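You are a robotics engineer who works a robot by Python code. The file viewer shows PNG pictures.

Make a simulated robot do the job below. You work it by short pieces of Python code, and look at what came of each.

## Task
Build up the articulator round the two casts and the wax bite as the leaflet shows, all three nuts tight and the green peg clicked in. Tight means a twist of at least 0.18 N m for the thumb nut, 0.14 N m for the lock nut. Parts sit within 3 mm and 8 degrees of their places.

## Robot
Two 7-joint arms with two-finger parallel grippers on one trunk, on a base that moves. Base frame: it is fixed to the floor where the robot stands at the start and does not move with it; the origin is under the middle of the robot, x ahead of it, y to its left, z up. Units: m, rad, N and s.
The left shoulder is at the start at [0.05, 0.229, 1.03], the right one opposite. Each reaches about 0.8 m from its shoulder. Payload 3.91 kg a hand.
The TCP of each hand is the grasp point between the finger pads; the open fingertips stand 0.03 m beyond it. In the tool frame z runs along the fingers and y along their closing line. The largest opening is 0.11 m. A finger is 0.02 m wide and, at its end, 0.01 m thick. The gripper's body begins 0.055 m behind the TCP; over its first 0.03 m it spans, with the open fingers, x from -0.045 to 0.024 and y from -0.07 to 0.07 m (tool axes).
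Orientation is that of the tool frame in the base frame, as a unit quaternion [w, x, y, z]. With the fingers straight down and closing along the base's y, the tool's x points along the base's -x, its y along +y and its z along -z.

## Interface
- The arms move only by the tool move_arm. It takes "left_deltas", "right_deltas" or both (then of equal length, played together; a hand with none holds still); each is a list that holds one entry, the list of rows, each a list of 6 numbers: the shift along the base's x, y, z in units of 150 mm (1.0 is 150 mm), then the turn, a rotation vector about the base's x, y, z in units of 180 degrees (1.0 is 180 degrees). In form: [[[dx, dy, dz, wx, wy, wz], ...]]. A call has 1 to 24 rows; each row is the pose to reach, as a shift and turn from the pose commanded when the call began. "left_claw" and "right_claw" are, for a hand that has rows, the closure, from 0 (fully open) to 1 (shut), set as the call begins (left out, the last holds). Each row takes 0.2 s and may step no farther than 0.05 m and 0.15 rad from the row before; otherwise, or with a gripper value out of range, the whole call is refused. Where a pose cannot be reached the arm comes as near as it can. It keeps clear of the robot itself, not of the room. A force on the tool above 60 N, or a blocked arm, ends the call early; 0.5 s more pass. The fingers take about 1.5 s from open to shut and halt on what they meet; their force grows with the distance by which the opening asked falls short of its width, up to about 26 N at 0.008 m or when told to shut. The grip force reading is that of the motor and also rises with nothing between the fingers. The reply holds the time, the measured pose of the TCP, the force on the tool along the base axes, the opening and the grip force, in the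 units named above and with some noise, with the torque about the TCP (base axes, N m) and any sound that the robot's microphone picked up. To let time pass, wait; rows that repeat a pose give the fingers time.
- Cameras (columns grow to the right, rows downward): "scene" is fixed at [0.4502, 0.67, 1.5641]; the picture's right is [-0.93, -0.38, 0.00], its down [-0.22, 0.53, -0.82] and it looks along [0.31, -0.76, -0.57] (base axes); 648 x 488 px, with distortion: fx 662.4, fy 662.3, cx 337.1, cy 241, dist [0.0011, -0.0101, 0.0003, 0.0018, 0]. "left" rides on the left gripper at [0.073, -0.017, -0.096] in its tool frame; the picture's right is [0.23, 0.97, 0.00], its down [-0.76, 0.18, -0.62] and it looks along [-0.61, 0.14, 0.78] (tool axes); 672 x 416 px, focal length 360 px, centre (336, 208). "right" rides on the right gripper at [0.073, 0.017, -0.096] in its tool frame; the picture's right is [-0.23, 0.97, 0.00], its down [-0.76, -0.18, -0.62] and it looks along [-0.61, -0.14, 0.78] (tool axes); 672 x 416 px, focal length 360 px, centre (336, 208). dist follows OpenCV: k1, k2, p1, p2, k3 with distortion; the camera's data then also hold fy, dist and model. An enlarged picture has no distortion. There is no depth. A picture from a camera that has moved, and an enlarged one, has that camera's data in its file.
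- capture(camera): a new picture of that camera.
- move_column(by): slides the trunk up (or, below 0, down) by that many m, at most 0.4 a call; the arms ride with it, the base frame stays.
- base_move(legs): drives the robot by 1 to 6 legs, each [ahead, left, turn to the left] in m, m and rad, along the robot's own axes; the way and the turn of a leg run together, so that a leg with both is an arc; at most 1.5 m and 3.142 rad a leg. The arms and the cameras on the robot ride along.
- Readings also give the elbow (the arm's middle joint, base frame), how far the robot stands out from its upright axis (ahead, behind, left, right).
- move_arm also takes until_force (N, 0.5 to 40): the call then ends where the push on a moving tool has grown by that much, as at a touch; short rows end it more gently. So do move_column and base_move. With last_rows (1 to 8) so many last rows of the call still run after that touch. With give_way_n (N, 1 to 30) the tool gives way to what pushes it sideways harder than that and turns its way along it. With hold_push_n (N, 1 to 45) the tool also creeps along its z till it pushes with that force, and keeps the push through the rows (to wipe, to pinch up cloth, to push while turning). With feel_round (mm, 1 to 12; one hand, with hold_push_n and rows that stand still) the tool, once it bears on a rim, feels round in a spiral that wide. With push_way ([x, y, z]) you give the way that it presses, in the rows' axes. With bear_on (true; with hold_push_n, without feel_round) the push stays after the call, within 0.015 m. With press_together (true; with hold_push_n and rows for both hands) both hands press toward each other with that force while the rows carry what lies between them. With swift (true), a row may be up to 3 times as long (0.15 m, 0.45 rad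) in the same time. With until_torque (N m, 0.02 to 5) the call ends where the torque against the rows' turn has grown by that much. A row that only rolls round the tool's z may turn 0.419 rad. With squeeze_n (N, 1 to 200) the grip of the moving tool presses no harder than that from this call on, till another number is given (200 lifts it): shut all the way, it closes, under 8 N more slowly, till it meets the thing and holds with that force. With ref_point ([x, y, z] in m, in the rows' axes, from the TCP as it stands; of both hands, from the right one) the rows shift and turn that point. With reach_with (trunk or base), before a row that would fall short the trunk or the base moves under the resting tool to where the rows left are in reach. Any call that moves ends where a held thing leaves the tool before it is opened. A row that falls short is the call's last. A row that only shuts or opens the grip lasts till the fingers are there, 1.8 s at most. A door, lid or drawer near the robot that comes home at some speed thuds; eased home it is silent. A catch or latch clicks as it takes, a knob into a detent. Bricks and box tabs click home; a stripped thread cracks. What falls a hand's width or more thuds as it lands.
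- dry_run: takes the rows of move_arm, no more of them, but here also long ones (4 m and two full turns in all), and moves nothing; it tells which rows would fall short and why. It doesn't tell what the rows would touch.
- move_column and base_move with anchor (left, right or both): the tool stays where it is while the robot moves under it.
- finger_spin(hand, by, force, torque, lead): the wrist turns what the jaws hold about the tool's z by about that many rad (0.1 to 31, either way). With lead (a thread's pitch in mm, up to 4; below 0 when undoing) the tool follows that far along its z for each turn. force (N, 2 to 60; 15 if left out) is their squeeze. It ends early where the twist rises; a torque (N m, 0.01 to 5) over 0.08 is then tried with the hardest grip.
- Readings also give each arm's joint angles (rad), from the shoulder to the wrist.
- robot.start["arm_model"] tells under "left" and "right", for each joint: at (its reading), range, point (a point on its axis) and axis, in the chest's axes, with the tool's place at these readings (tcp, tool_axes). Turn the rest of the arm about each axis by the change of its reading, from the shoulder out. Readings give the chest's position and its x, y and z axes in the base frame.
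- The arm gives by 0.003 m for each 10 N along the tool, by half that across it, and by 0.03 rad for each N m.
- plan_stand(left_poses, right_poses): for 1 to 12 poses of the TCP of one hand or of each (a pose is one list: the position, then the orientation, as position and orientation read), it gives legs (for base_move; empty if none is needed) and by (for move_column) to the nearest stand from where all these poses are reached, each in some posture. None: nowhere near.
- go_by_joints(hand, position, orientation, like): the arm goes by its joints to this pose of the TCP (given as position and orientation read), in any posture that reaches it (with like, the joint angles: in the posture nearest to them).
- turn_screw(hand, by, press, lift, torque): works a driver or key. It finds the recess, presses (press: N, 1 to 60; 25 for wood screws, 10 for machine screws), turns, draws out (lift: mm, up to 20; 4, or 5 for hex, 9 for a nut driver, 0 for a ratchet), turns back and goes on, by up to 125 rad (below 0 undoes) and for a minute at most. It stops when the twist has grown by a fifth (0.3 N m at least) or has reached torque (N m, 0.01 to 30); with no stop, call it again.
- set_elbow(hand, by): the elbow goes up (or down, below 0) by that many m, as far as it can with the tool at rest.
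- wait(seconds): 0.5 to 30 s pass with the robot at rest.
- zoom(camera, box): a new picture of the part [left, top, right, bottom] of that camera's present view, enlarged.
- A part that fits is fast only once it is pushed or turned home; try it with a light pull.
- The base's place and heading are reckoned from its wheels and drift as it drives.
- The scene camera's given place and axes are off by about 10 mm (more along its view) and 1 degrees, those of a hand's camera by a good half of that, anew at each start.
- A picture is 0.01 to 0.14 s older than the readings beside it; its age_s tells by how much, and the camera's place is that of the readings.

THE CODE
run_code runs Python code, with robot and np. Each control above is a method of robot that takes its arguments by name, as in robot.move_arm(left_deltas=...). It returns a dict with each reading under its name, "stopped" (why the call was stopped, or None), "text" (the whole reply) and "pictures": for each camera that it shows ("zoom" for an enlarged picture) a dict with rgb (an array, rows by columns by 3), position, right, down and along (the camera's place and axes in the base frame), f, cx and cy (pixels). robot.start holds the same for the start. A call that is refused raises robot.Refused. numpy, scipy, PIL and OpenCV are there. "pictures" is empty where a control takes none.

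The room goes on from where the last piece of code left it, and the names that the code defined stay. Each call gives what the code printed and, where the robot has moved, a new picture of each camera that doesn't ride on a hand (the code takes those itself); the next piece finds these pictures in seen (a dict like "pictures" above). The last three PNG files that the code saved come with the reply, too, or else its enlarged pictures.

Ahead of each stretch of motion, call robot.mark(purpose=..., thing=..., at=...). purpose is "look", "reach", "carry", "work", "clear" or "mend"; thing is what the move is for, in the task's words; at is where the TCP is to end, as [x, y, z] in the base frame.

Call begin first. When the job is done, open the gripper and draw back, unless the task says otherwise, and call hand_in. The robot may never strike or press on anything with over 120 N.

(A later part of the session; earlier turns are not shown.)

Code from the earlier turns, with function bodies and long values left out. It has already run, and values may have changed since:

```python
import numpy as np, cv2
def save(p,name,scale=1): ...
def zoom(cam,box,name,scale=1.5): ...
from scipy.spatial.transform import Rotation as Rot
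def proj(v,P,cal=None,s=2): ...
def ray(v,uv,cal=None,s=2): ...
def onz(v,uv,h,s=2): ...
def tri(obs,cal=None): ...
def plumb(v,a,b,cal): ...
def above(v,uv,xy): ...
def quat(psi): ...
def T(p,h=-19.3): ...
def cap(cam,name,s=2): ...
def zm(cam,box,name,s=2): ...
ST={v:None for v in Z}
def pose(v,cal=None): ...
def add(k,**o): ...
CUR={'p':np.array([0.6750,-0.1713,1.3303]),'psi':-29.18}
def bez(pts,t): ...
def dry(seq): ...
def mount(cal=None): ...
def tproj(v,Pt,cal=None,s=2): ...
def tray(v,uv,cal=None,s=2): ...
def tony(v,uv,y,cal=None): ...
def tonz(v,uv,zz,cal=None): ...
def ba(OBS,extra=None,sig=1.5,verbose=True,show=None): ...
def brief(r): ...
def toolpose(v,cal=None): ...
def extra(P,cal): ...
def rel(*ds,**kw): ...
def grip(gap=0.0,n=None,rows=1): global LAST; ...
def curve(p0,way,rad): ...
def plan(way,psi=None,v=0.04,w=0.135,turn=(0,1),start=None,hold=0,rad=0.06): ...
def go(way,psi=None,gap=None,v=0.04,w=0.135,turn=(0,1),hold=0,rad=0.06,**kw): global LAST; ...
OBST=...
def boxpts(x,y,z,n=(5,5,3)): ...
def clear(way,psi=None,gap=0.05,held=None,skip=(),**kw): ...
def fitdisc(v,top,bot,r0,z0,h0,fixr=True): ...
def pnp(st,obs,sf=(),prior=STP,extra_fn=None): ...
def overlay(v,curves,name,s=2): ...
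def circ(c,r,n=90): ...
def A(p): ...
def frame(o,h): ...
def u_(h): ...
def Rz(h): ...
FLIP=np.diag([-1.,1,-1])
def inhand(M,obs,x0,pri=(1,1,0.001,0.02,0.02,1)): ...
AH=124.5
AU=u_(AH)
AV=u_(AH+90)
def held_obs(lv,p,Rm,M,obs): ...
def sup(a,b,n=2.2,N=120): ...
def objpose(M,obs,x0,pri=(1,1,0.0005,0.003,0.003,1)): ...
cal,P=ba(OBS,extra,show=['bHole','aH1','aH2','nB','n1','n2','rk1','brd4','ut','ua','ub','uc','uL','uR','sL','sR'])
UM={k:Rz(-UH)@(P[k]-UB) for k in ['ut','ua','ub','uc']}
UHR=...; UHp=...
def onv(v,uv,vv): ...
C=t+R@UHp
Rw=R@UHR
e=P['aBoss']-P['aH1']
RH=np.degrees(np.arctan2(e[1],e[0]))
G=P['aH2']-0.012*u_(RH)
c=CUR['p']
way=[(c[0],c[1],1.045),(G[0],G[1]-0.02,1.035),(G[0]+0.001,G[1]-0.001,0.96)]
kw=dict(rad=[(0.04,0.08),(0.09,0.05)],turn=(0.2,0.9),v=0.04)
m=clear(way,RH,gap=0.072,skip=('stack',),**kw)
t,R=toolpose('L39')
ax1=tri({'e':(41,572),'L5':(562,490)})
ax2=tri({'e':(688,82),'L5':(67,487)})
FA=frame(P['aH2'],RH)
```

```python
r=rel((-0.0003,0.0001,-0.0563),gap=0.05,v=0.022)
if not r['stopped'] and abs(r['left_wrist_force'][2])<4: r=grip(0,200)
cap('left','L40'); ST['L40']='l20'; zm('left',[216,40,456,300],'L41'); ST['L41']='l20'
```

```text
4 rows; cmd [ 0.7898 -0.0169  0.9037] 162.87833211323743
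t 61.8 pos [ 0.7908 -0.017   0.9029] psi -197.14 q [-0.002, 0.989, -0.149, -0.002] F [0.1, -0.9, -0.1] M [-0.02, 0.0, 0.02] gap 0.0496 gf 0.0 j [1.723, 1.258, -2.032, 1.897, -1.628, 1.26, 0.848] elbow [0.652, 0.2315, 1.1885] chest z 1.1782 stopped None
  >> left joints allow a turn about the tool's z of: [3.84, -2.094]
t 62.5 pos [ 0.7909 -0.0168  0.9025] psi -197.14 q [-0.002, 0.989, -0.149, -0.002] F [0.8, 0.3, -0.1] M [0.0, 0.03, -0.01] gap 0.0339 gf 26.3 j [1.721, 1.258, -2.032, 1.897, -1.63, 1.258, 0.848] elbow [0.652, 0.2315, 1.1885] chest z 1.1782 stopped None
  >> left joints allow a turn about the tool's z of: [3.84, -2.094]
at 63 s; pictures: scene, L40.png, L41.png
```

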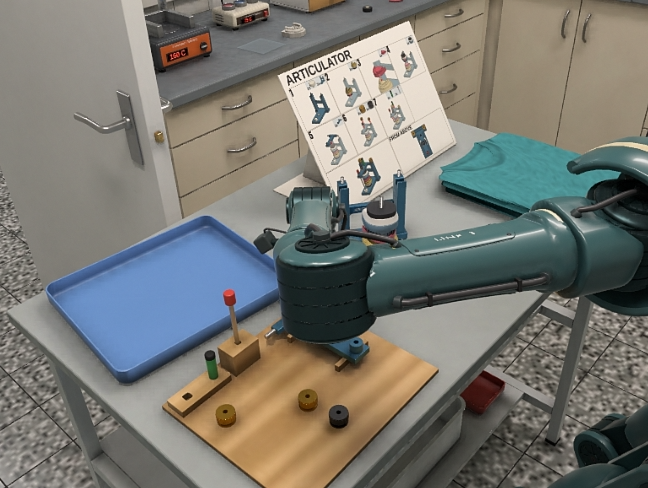

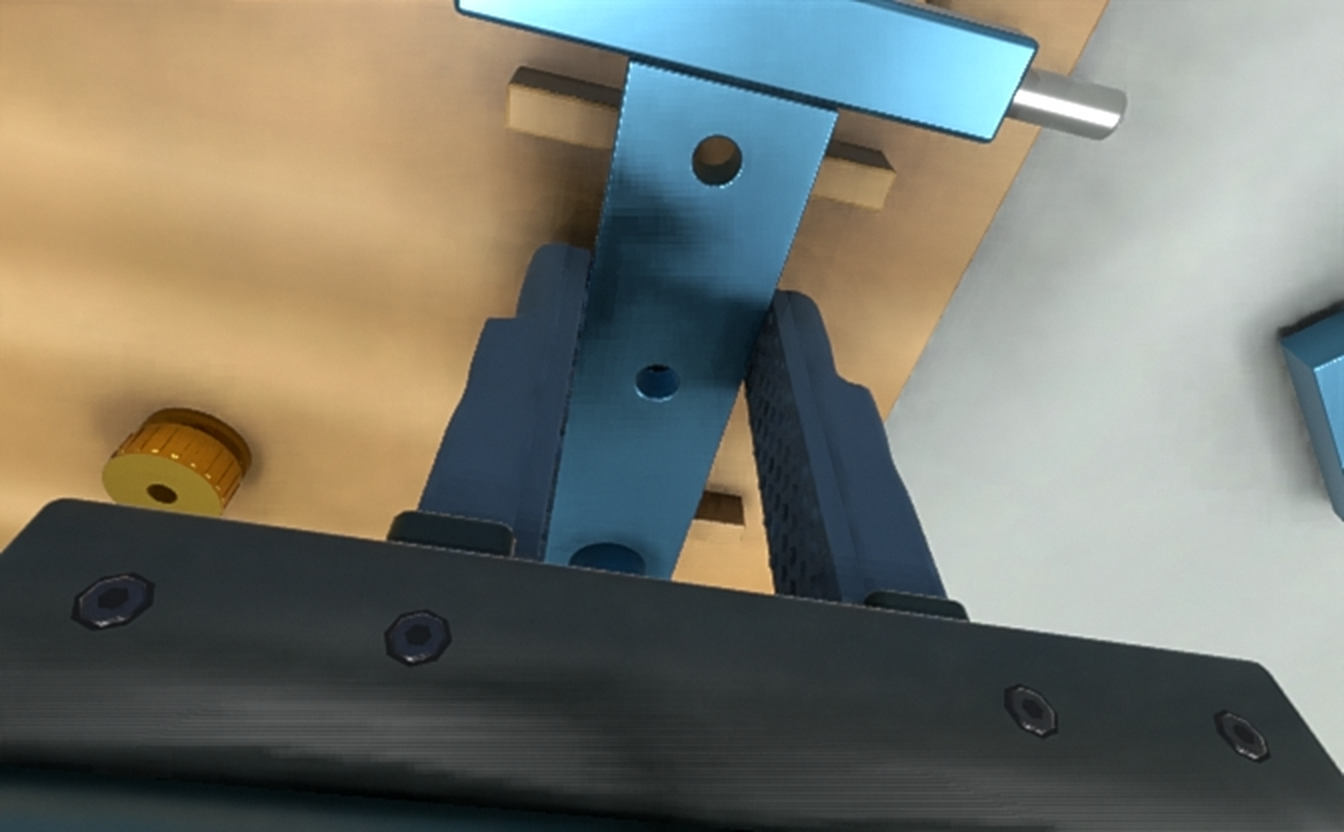

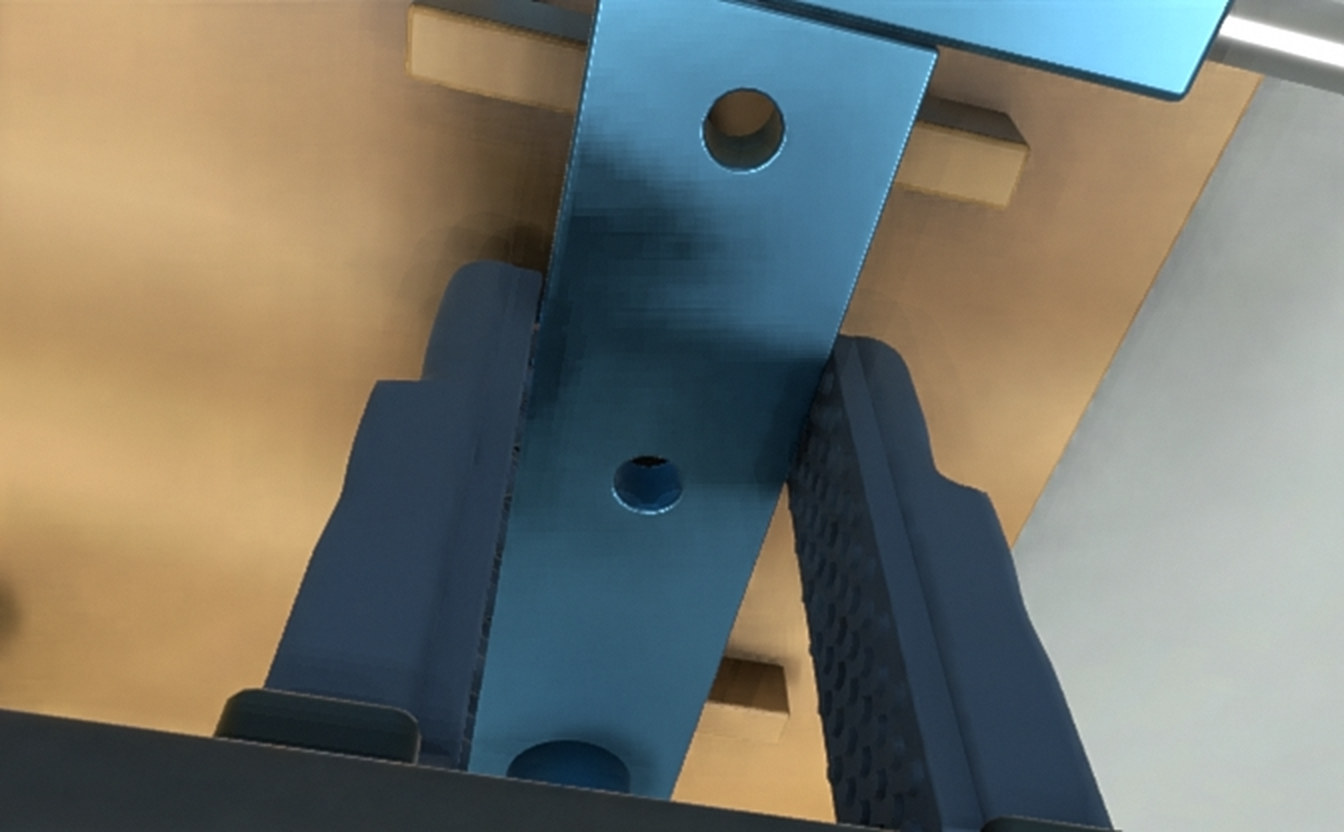

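```python
AM={'aH1':np.array([-0.0461,0,0]),'aH2':np.zeros(3),'c1':np.array([-0.0588,0.0422,0.0009]),'c2':np.array([-0.0588,-0.0422,0.0009]),'aBoss':np.array([0.06,0,0.0152]),'aF1':np.array([0.0717,0.0168,0]),'aF2':np.array([0.0717,-0.0168,0])}
AHp,AHR=inhand(AM,[('L41','aH1',(743,130)),('L41','aH2',(648,484)),('L41','c1',(1186,101)),('L40','c2',(456,13))],np.array([-0.012,0,0.022,0,0,0]),pri=(1,1,0.001,0.005,0.005,1))
ST_=P['bHole']-0.0601*AU-0.0001*AV; AT=np.array([ST_[0],ST_[1],0.9655+0.0097])
yaw=np.degrees(Rot.from_matrix(FLIP@AHR).as_rotvec()[2]); psi=AH-yaw
T_=AT-Rz(psi)@FLIP@AHp+np.array([0.0008,0.0,0.0004]); print(T_,psi)
del OBST['arm']
c=CUR['p']; way=[(c[0],c[1],1.052),(T_[0],T_[1]+0.003,1.052),(T_[0],T_[1],T_[2]+0.030)]
kw=dict(rad=[(0.06,0.05),(0.05,0.02)],turn=(0.25,0.8),v=0.035)
rows,_=plan(way,psi,**kw)
for q in rows: print((CUR['p']+np.array(q[:3])*.15).round(3),round(CUR['psi']+q[5]*180))
```

```text
in hand [-0.0121 -0.      0.0217] rot deg [0.047  0.1033 0.0803] res [ 0.4 -0.2  0.6  0.4 -0.7  0.2 -0.3 -0.5 -0.  -0.  -0.3  0.2  0.4  0. ]
[ 0.7822 -0.2585  0.9973] 124.41970754520567
[ 0.79  -0.017  0.917] 163
[ 0.79  -0.017  0.945] 163
[ 0.79  -0.017  0.979] 163
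[ 0.79  -0.019  1.013] 160
[ 0.789 -0.035  1.042] 154
[ 0.788 -0.066  1.052] 148
[ 0.787 -0.1    1.052] 142
[ 0.786 -0.135  1.052] 135
[ 0.785 -0.169  1.052] 129
[ 0.784 -0.203  1.052] 124
[ 0.783 -0.237  1.049] 124
[ 0.782 -0.256  1.037] 124
[ 0.782 -0.259  1.027] 124
at 63 s; pictures: none, as the robot has not moved
```

```python
robot.mark(purpose='carry',thing='upper arm of the articulator',at=[float(x) for x in T_])
r=go(way,psi,**kw)
cap('left','L42'); ST['L42']='l21'; zm('left',[216,40,456,300],'L43'); ST['L43']='l21'; zm('scene',[327,160,435,241],'S18')
```

```text
13 rows; cmd [ 0.7822 -0.2585  1.0273] 124.41970754520567
t 65.6 pos [ 0.7823 -0.258   1.0264] psi -235.44 q [0.001, 0.885, -0.465, 0.001] F [-0.4, 0.3, -1.4] M [0.02, 0.02, -0.01] gap 0.0339 gf 25.9 j [1.803, 0.562, -1.794, 1.515, -1.368, 1.484, 0.463] elbow [0.7208, 0.0356, 1.2358] chest z 1.18 stopped None
  >> left joints allow a turn about the tool's z of: [3.491, -2.618]
at 66 s; pictures: scene, L42.png, L43.png, S18.png
```

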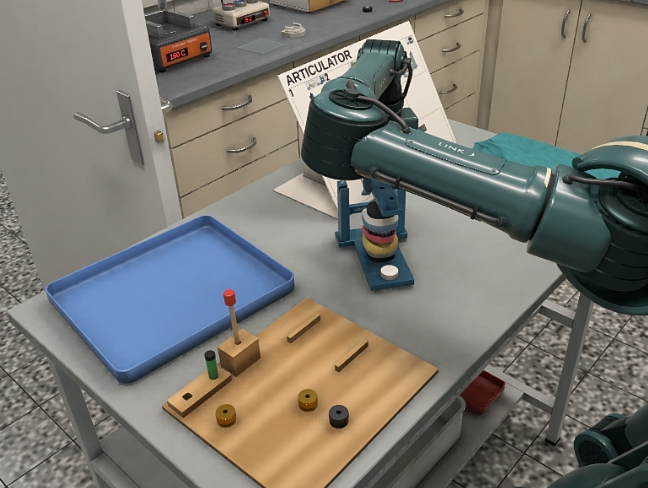

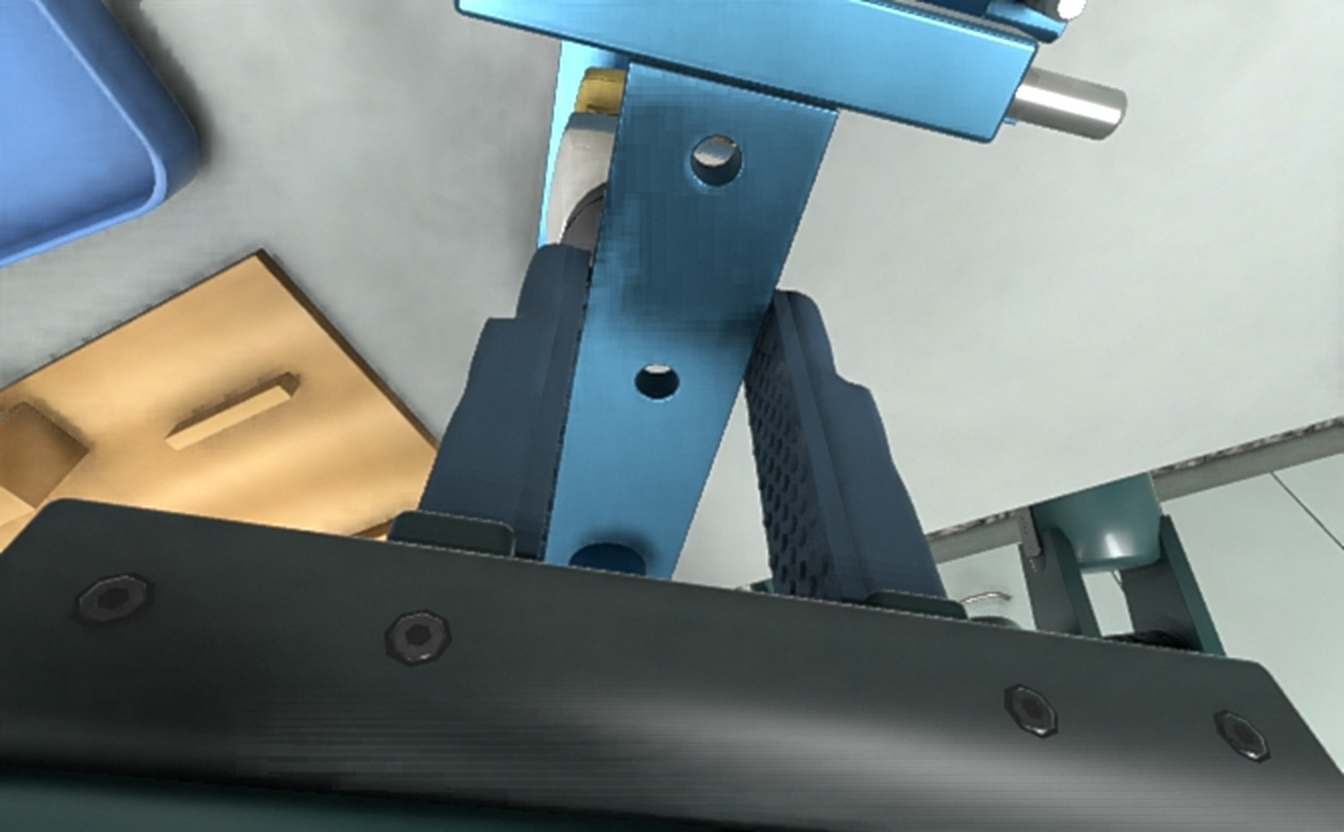

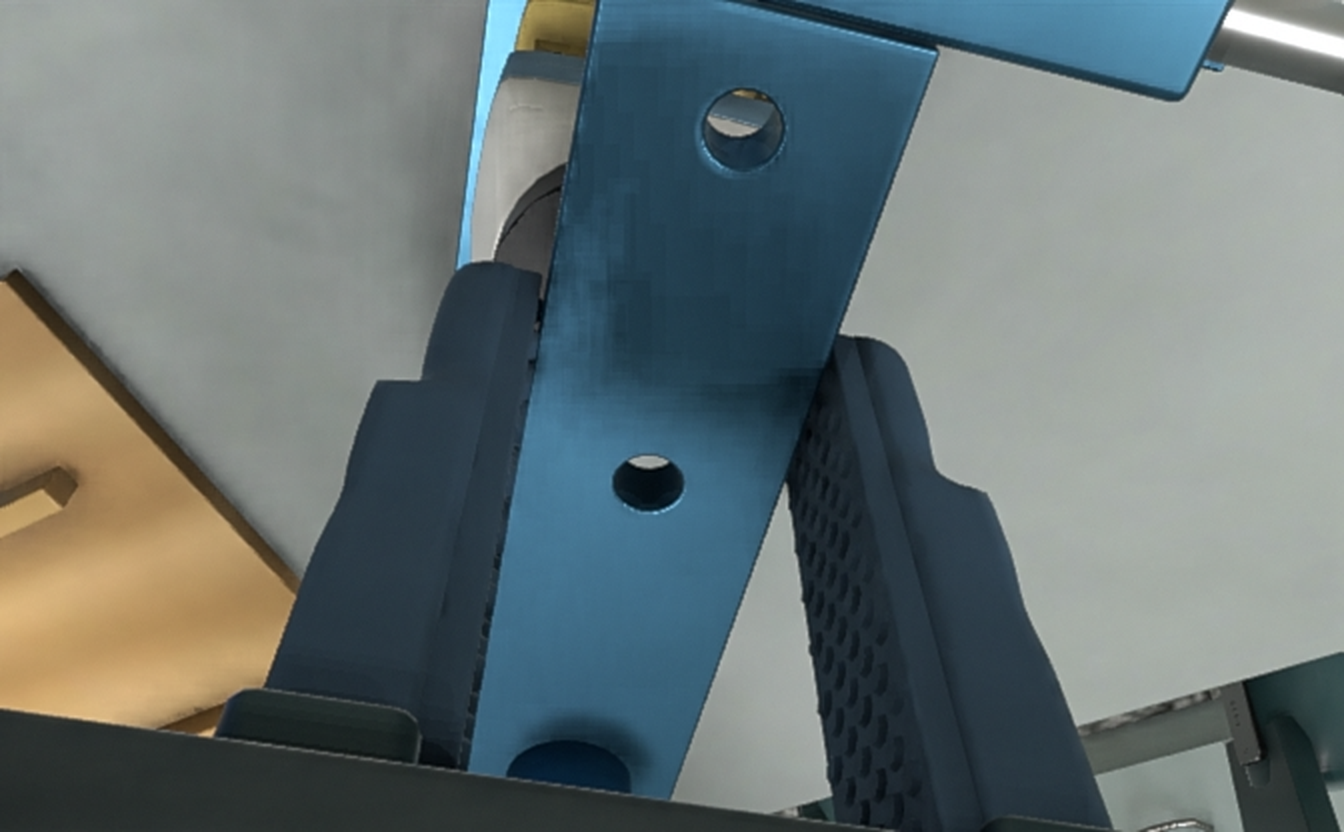

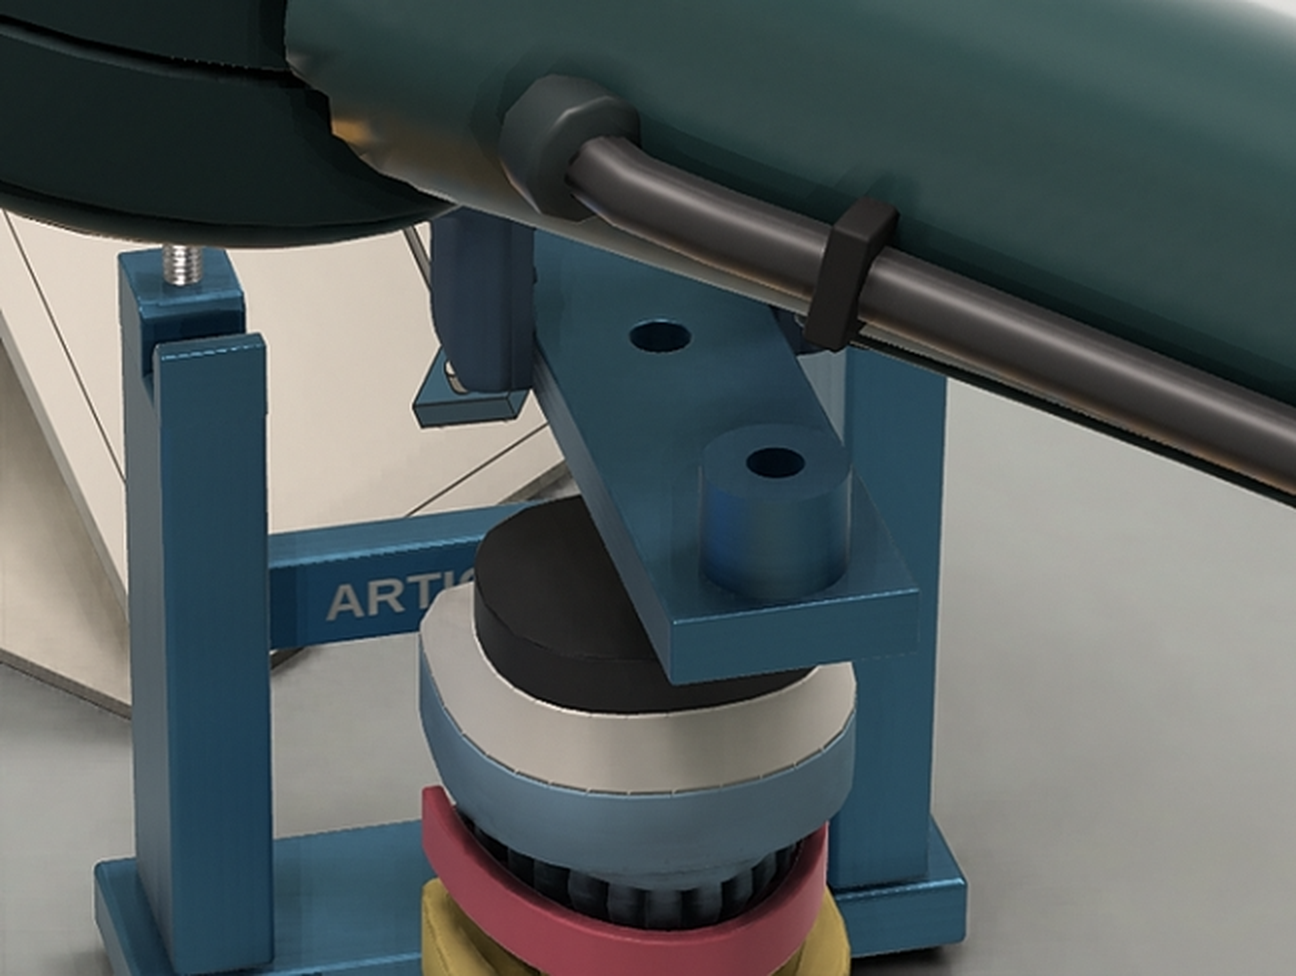

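```python
def linefit(v,uvs,a,b,sig=2):
    def fn(cal):
        pa,pb=proj(v,a,cal),proj(v,b,cal); n=np.array([pa[1]-pb[1],pb[0]-pa[0]]); n/=np.linalg.norm(n)
        return np.array([(np.array(uv)-pa)@n/sig for uv in uvs])
    return fn
f1=held_obs('L42',AHp,AHR,AM,[('S18','aH2',(660,336)),('S18','aBoss',(775,463)),('S18','aF2',(672,623)),('S18','aF1',(918,589))]); f2=linefit('L43',[(486,2),(457,262)],P['bJL'],P['bFL'])
pnp('l21',[('L42','sR',(1071,7)),('L42','brd2',(254,256))],extra_fn=lambda c:np.r_[f1(c),f2(c)])
t,R=toolpose('L42'); C=t+R@AHp; Rw=R@AHR; print('tool',t,'hole',C,A(C),Rot.from_matrix(Rw).as_euler('ZYX',degrees=True),'to target',AT-C)
print('axle ends',A(C+Rw@np.array([-0.0659,0.052,-0.0045])),A(C+Rw@np.array([-0.0659,-0.052,-0.0045])),'bar ends',A(C+Rw@AM['c1']),A(C+Rw@AM['c2']))
```

```text
l21 [ 0.0001 -0.0005 -0.0008 -0.0011  0.0008  0.0005] res [ 0.8 -0.5  0.4  1.9 -0.1  0.5  0.3 -0.8  0.5 -0.8  0.9 -0.1  1.1 -0.2]
tool [ 0.781  -0.2585  1.0252] hole [ 0.7741 -0.2486  1.0035] [-0.0599  0.0003  0.1373] [124.5529   0.1801   0.1748] to target [ 0.0004  0.0001 -0.0283]
axle ends [-0.1259  0.0522  0.1332] [-0.1258 -0.0518  0.1329] bar ends [-0.1187  0.0424  0.1385] [-0.1187 -0.042   0.1383]
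at 66 s; pictures: none, as the robot has not moved
```

```python
r=rel((0.0002,0.0,-0.008),(0.0002,0.0,-0.033),v=0.004,rad=0.002,until_force=5)
cap('left','L44'); ST['L44']='l22'; zm('left',[400,0,640,149],'L45'); ST['L45']='l22'; zm('scene',[327,170,435,251],'S19')
```

```text
10 rows; cmd [ 0.7824 -0.2585  0.9943] 124.41970754520567
t 68.2 pos [ 0.7831 -0.2578  0.9977] psi -235.44 q [0.001, 0.885, -0.465, 0.001] F [0.3, 0.1, -2.1] M [0.01, -0.01, -0.01] gap 0.0339 gf 26.0 j [1.754, 0.564, -1.813, 1.518, -1.407, 1.435, 0.468] elbow [0.7235, 0.0364, 1.2229] chest z 1.1799 stopped stopped in row 10 (left hand): the force on the tool changed by as much as was asked; the commanded pose now lies on the row's line, as far along as the tool got
  >> left joints allow a turn about the tool's z of: [3.491, -2.793]
  >> stopped in row 10 (left hand): the force on the tool changed by as much as was asked; the commanded pose now lies on the row's line, as far along as the tool got
at 68 s; pictures: scene, L44.png, L45.png, S19.png
```

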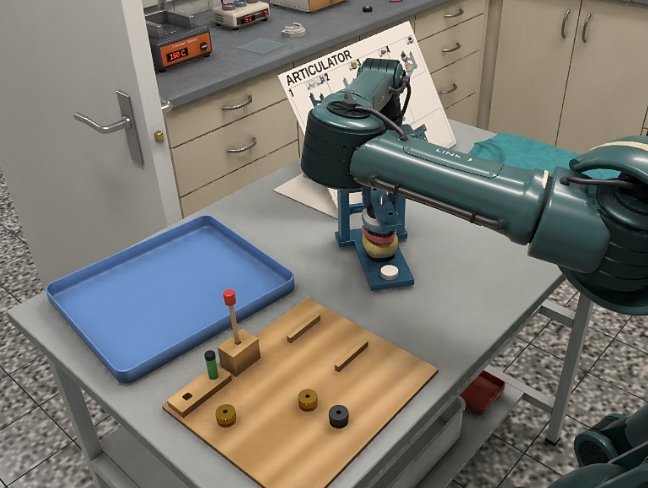

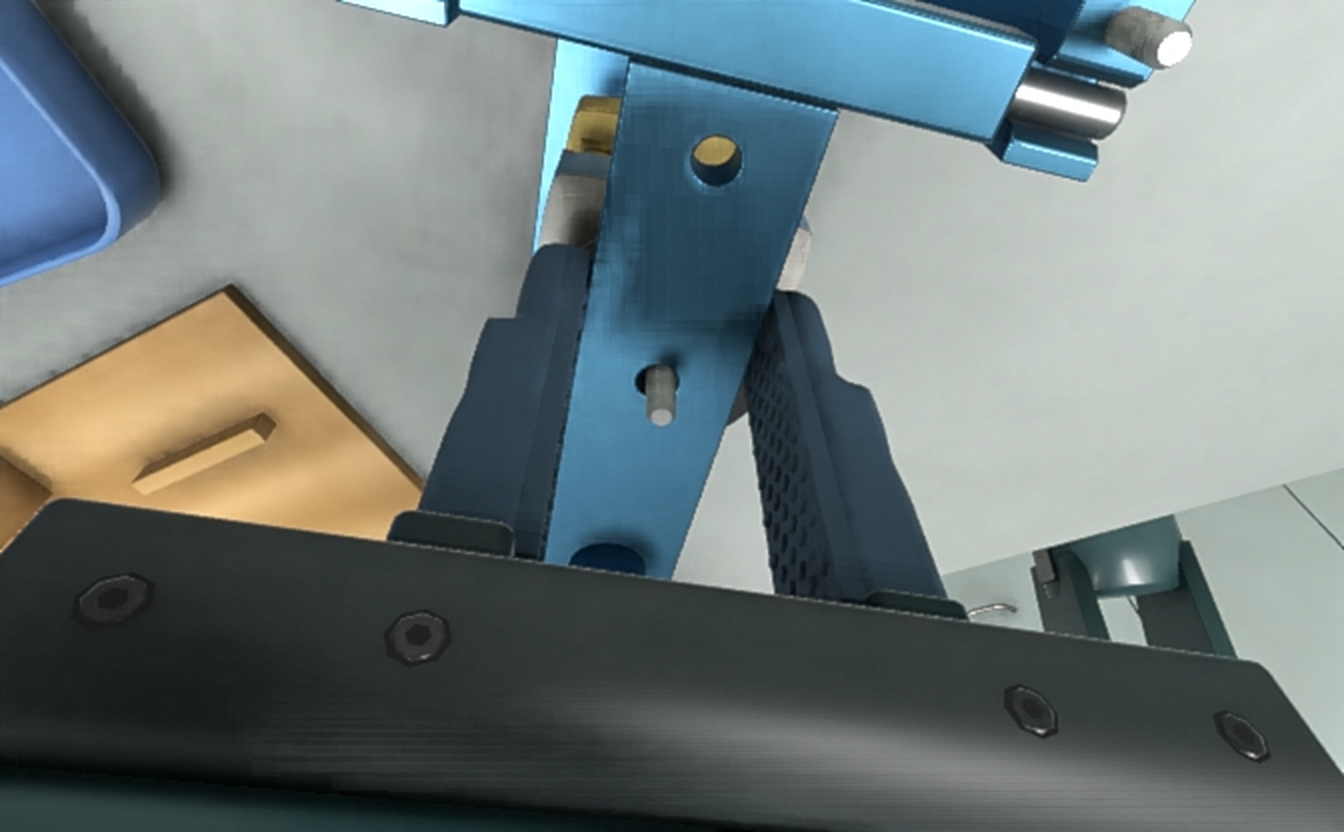

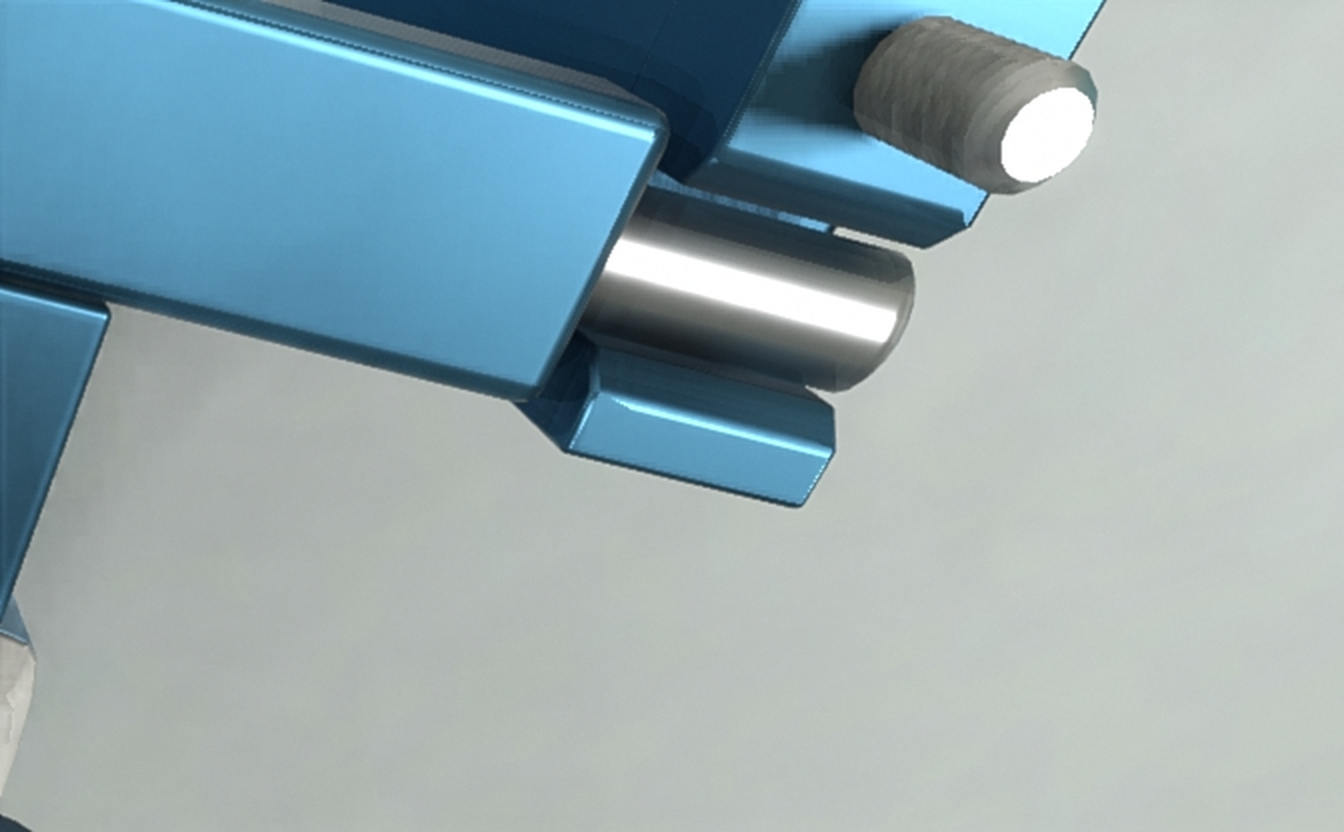

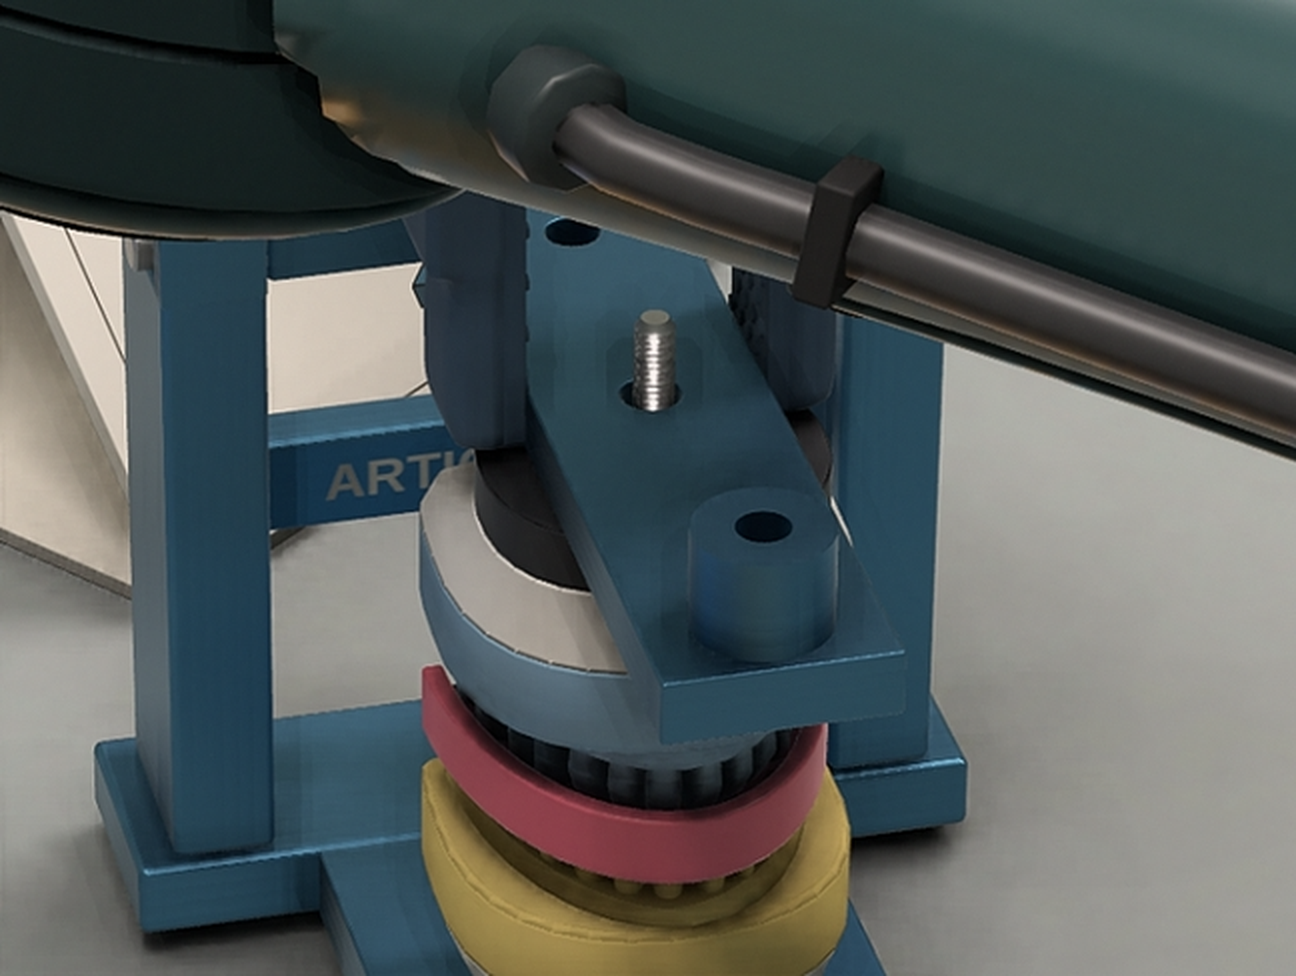

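```python
f1=held_obs('L44',AHp,AHR,AM,[('S19','aH2',(650,396)),('S19','aBoss',(763,526)),('S19','aF2',(661,683)),('S19','aF1',(905,651)),('S19','aH1',(572,232))])
pnp('l22',[('L45','sR',(1047,135)),('L44','brd2',(222,292))],extra_fn=f1)
t,R=toolpose('L44'); C=t+R@AHp; Rw=R@AHR; print('tool',t,'hole',C,A(C),Rot.from_matrix(Rw).as_euler('ZYX',degrees=True))
CUR['p']=np.array([0.7824,-0.2585,0.998])
robot.mark(purpose='clear',thing='upper arm of the articulator',at=[0.782,-0.258,1.05])
grip(0.044)
OBST['boss']=(0.7405,-0.199,.02,.991)
G=P['n1']; c=CUR['p']
way=[(c[0],c[1],1.055),(G[0]+0.002,G[1]-0.06,1.04),(G[0]+0.0008,G[1]-0.0003,0.94)]
kw=dict(rad=[(0.03,0.06),(0.10,0.09)],v=0.042)
m=clear(way,None,gap=0.044,skip=('stack',),**kw)
if m>0.008:
    robot.mark(purpose='reach',thing='first lock nut',at=[G[0],G[1],0.894])
    go(way,None,**kw)
    cap('left','L46'); ST['L46']='l23'; zm('left',[266,60,406,150],'L47'); ST['L47']='l23'; zm('scene',[322,160,430,241],'S20')
```

```text
l22 [ 0.0002  0.0011  0.0006  0.0004  0.0004 -0.0013] res [ 0.7  0.2  0.6  1.7  0.5 -1.1  0.6 -0.5  1.1  0.1  0.7 -0.4 -0.1  0.4]
tool [ 0.7818 -0.2581  0.9965] hole [ 0.7749 -0.2481  0.9749] [-0.0599 -0.0006  0.1087] [124.5303   0.0876   0.1956]
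t 68.8 pos [ 0.7833 -0.2578  0.9978] psi -235.44 q [0.001, 0.885, -0.465, 0.001] F [0.7, -0.6, -1.3] M [0.0, -0.02, -0.01] gap 0.0437 gf 0.1 j [1.752, 0.564, -1.813, 1.518, -1.407, 1.435, 0.466] elbow [0.7235, 0.0364, 1.2229] chest z 1.18 stopped None
  >> left joints allow a turn about the tool's z of: [3.491, -2.793]
13 rows; near: {('fing', 'stud'): 0.0171, ('fing', 'boss'): 0.0289}
13 rows; cmd [0.751  0.1075 0.94  ] 124.41970754520567
t 71.9 pos [0.7511 0.1086 0.9379] psi -235.54 q [0.001, 0.885, -0.466, 0.001] F [-0.7, -0.5, 0.7] M [0.0, 0.01, -0.01] gap 0.0437 gf 0.0 j [1.768, 1.737, -1.913, 2.068, -1.669, 1.456, -0.115] elbow [0.5427, 0.3183, 1.165] chest z 1.1768 stopped None
  >> left joints allow a turn about the tool's z of: [2.793, -2.967]
at 72 s; pictures: scene, L46.png, L47.png, S20.png
```

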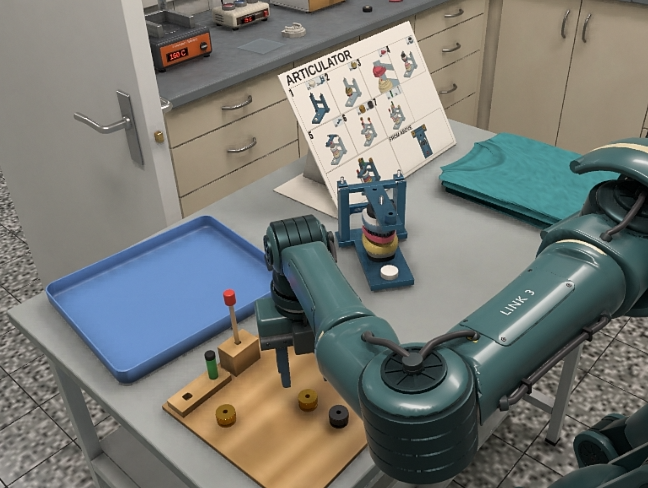

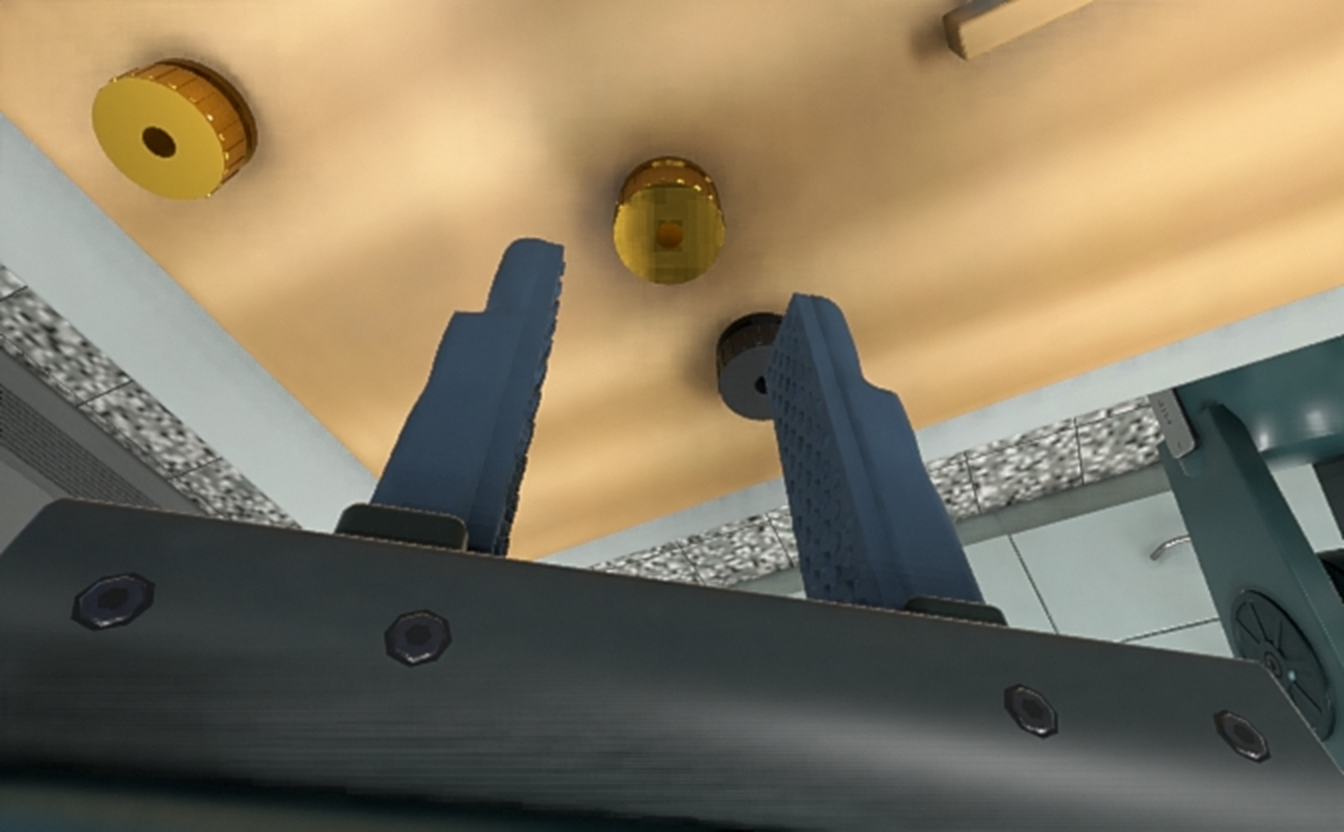

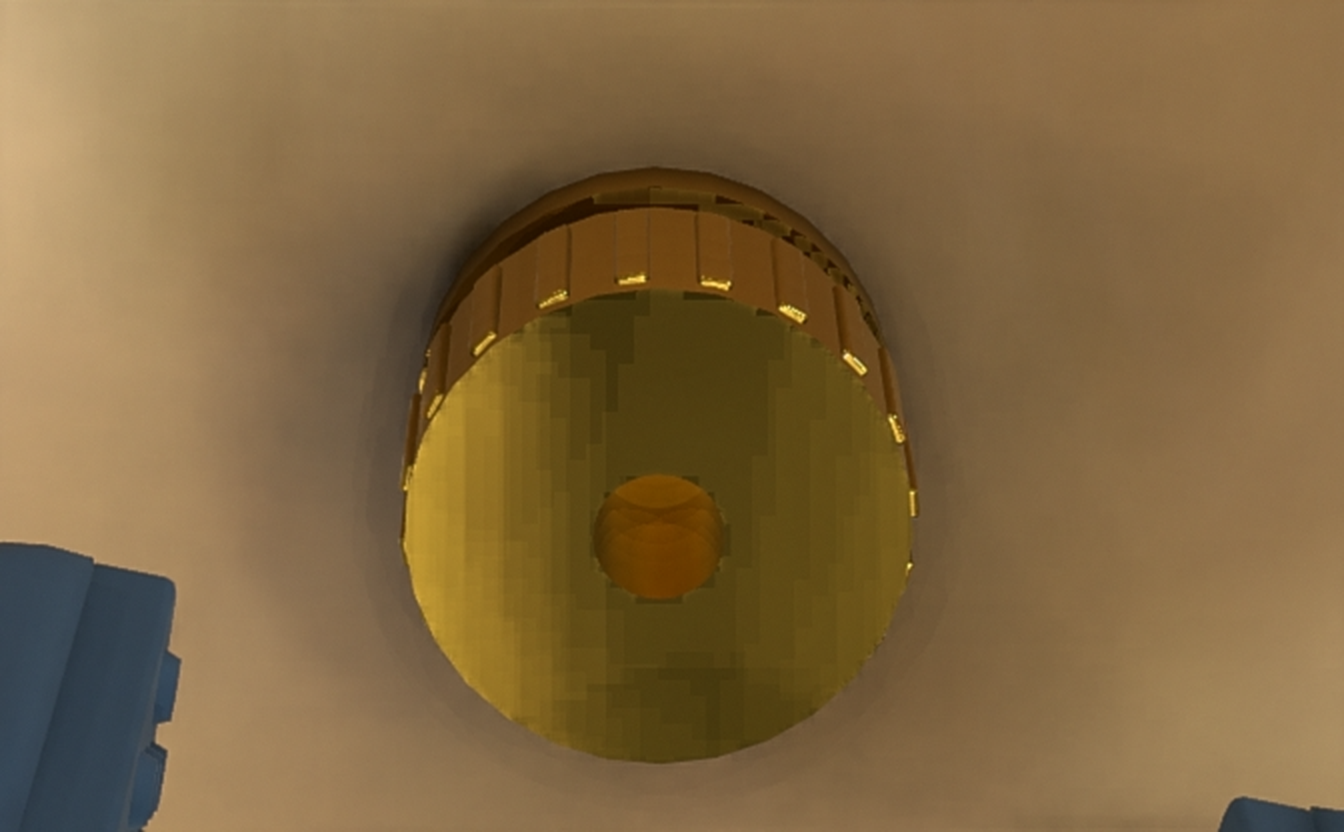

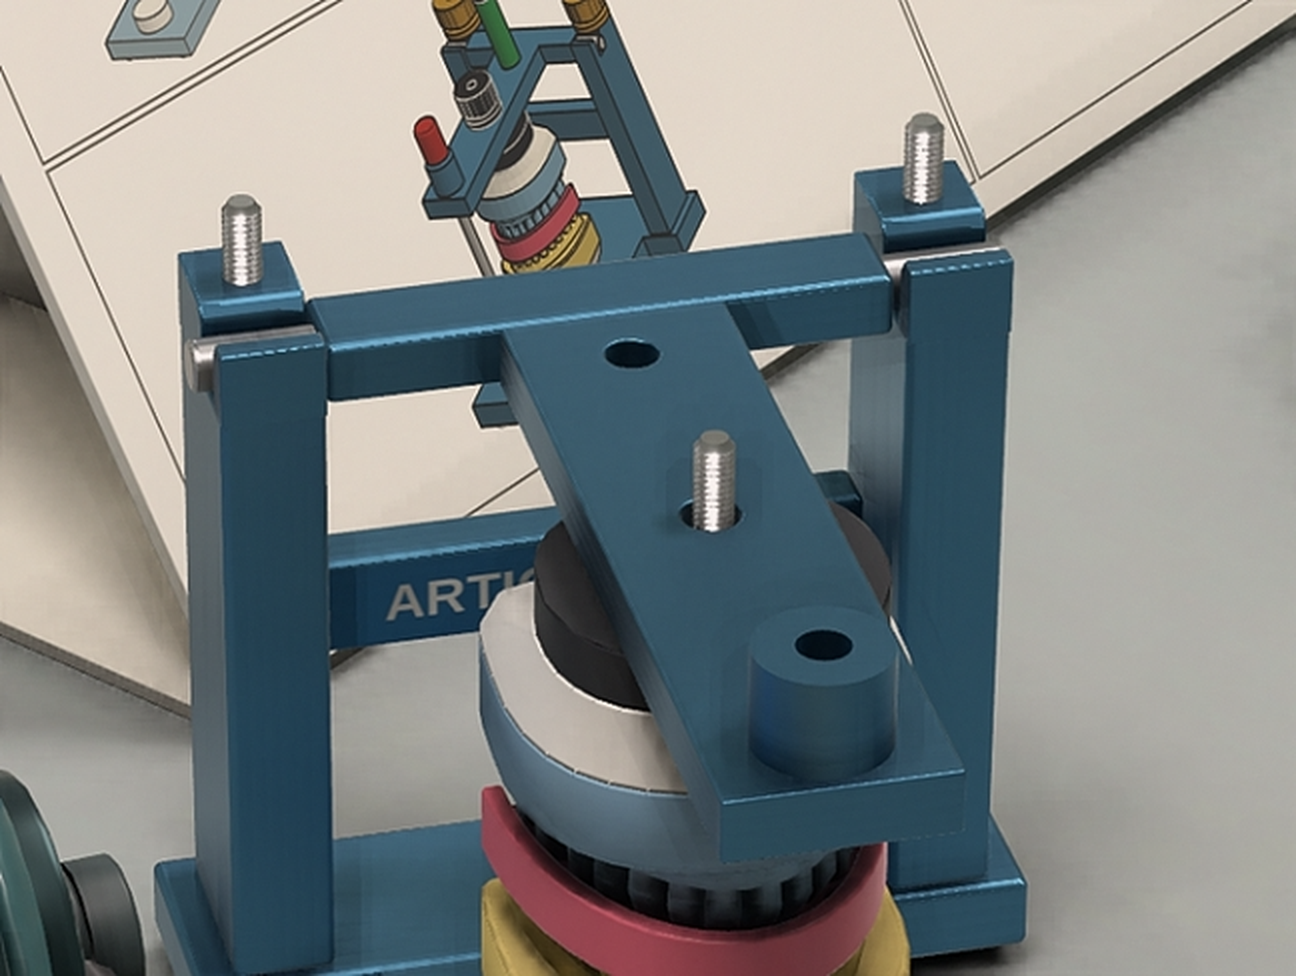

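```python
pnp('l23',[('L47','n1',(659,537)),('L46','n2',(159,141)),('L46','nB',(765,384))])
t,R=toolpose('L47'); print('tool',t,R[:,2],CUR, 'nut-tool',P['n1']-t, 'in tool',R.T@(P['n1']-t))
print([np.linalg.norm(onz('L47',uv,P['n1'][2])-P['n1']) for uv in [(405,530),(912,535),(659,289),(659,763),(594,537),(724,537)]])
print('flange',above('L47',(659,167),onz('L47',(659,289),P['n1'][2])),above('L47',(659,208),onz('L47',(659,289),P['n1'][2])))
xa=objpose(AM,[('S20','aH1',(631,353)),('S20','aH2',(710,516)),('S20','aBoss',(823,645)),('S20','aF2',(721,803)),('S20','aF1',(964,770))],np.r_[C,0,0,np.radians(AH)],pri=(.001,.001,.0005,.005,.005,.01)); print(A(xa[:3]))
print(A(onz('S20',(714,438),0.9873)), proj('S20',P['sL']),proj('S20',P['sR']))
```

```text
l23 [ 0.0005  0.0006  0.0002  0.0006 -0.0003  0.0006] res [-0.4 -0.5  0.   0.7  0.8  0.8]
tool [0.7495 0.1083 0.938 ] [-0.0011 -0.0005 -1.    ] {'p': array([0.751 , 0.1075, 0.94  ]), 'psi': np.float64(124.41970754520567)} nut-tool [ 0.0007 -0.0005 -0.0629] in tool [ 0.0008 -0.0004  0.0629]
[np.float64(0.012908680092841124), np.float64(0.012970350593962924), np.float64(0.012855554917219006), np.float64(0.012995960879602345), np.float64(0.003278254424011678), np.float64(0.0033630231047732818)]
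flange [0.7596 0.0989 0.8581] [0.7596 0.0989 0.8641]
obj [ 0.775  -0.248   0.9748] rpy [  0.0214  -0.0063 124.4389] res [ 0.   0.4 -0.1 -0.8 -0.2  0.   0.1 -0.1  0.2  0.4  0.1  0.1 -0.1  0.1 -0.  -0.1]
[-0.0599 -0.0007  0.1087]
[-0.0599 -0.0003  0.1211] [240.8018 201.866 ] [924.0452 120.0212]
at 72 s; pictures: none, as the robot has not moved
```

```python
r=rel((0.0005,-0.0004,-0.012),(0.0005,-0.0004,-0.0438),v=0.02,rad=0.005)
if not r['stopped'] and abs(r['left_wrist_force'][2])<4: r=grip(0,200)
cap('left','L48'); ST['L48']='l24'; zm('left',[266,110,406,210],'L49'); ST['L49']='l24'
```

```text
4 rows; cmd [0.7515 0.1071 0.8962] 124.41970754520567
t 72.9 pos [0.7519 0.1075 0.8947] psi -235.54 q [0.001, 0.885, -0.466, 0.0] F [-0.8, -0.3, -0.3] M [0.01, 0.02, 0.03] gap 0.0437 gf 0.1 j [1.682, 1.693, -1.988, 2.03, -1.721, 1.304, -0.098] elbow [0.552, 0.3167, 1.1692] chest z 1.1768 stopped None
  >> left joints allow a turn about the tool's z of: [2.793, -2.967]
t 73.7 pos [0.7519 0.1075 0.8949] psi -235.54 q [0.001, 0.885, -0.466, 0.0] F [1.1, 0.3, 0.0] M [-0.03, -0.02, 0.01] gap 0.025 gf 25.9 j [1.682, 1.693, -1.988, 2.032, -1.721, 1.304, -0.098] elbow [0.552, 0.3167, 1.1692] chest z 1.1768 stopped None
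  >> left joints allow a turn about the tool's z of: [2.793, -2.967]
at 74 s; pictures: scene, L48.png, L49.png
```

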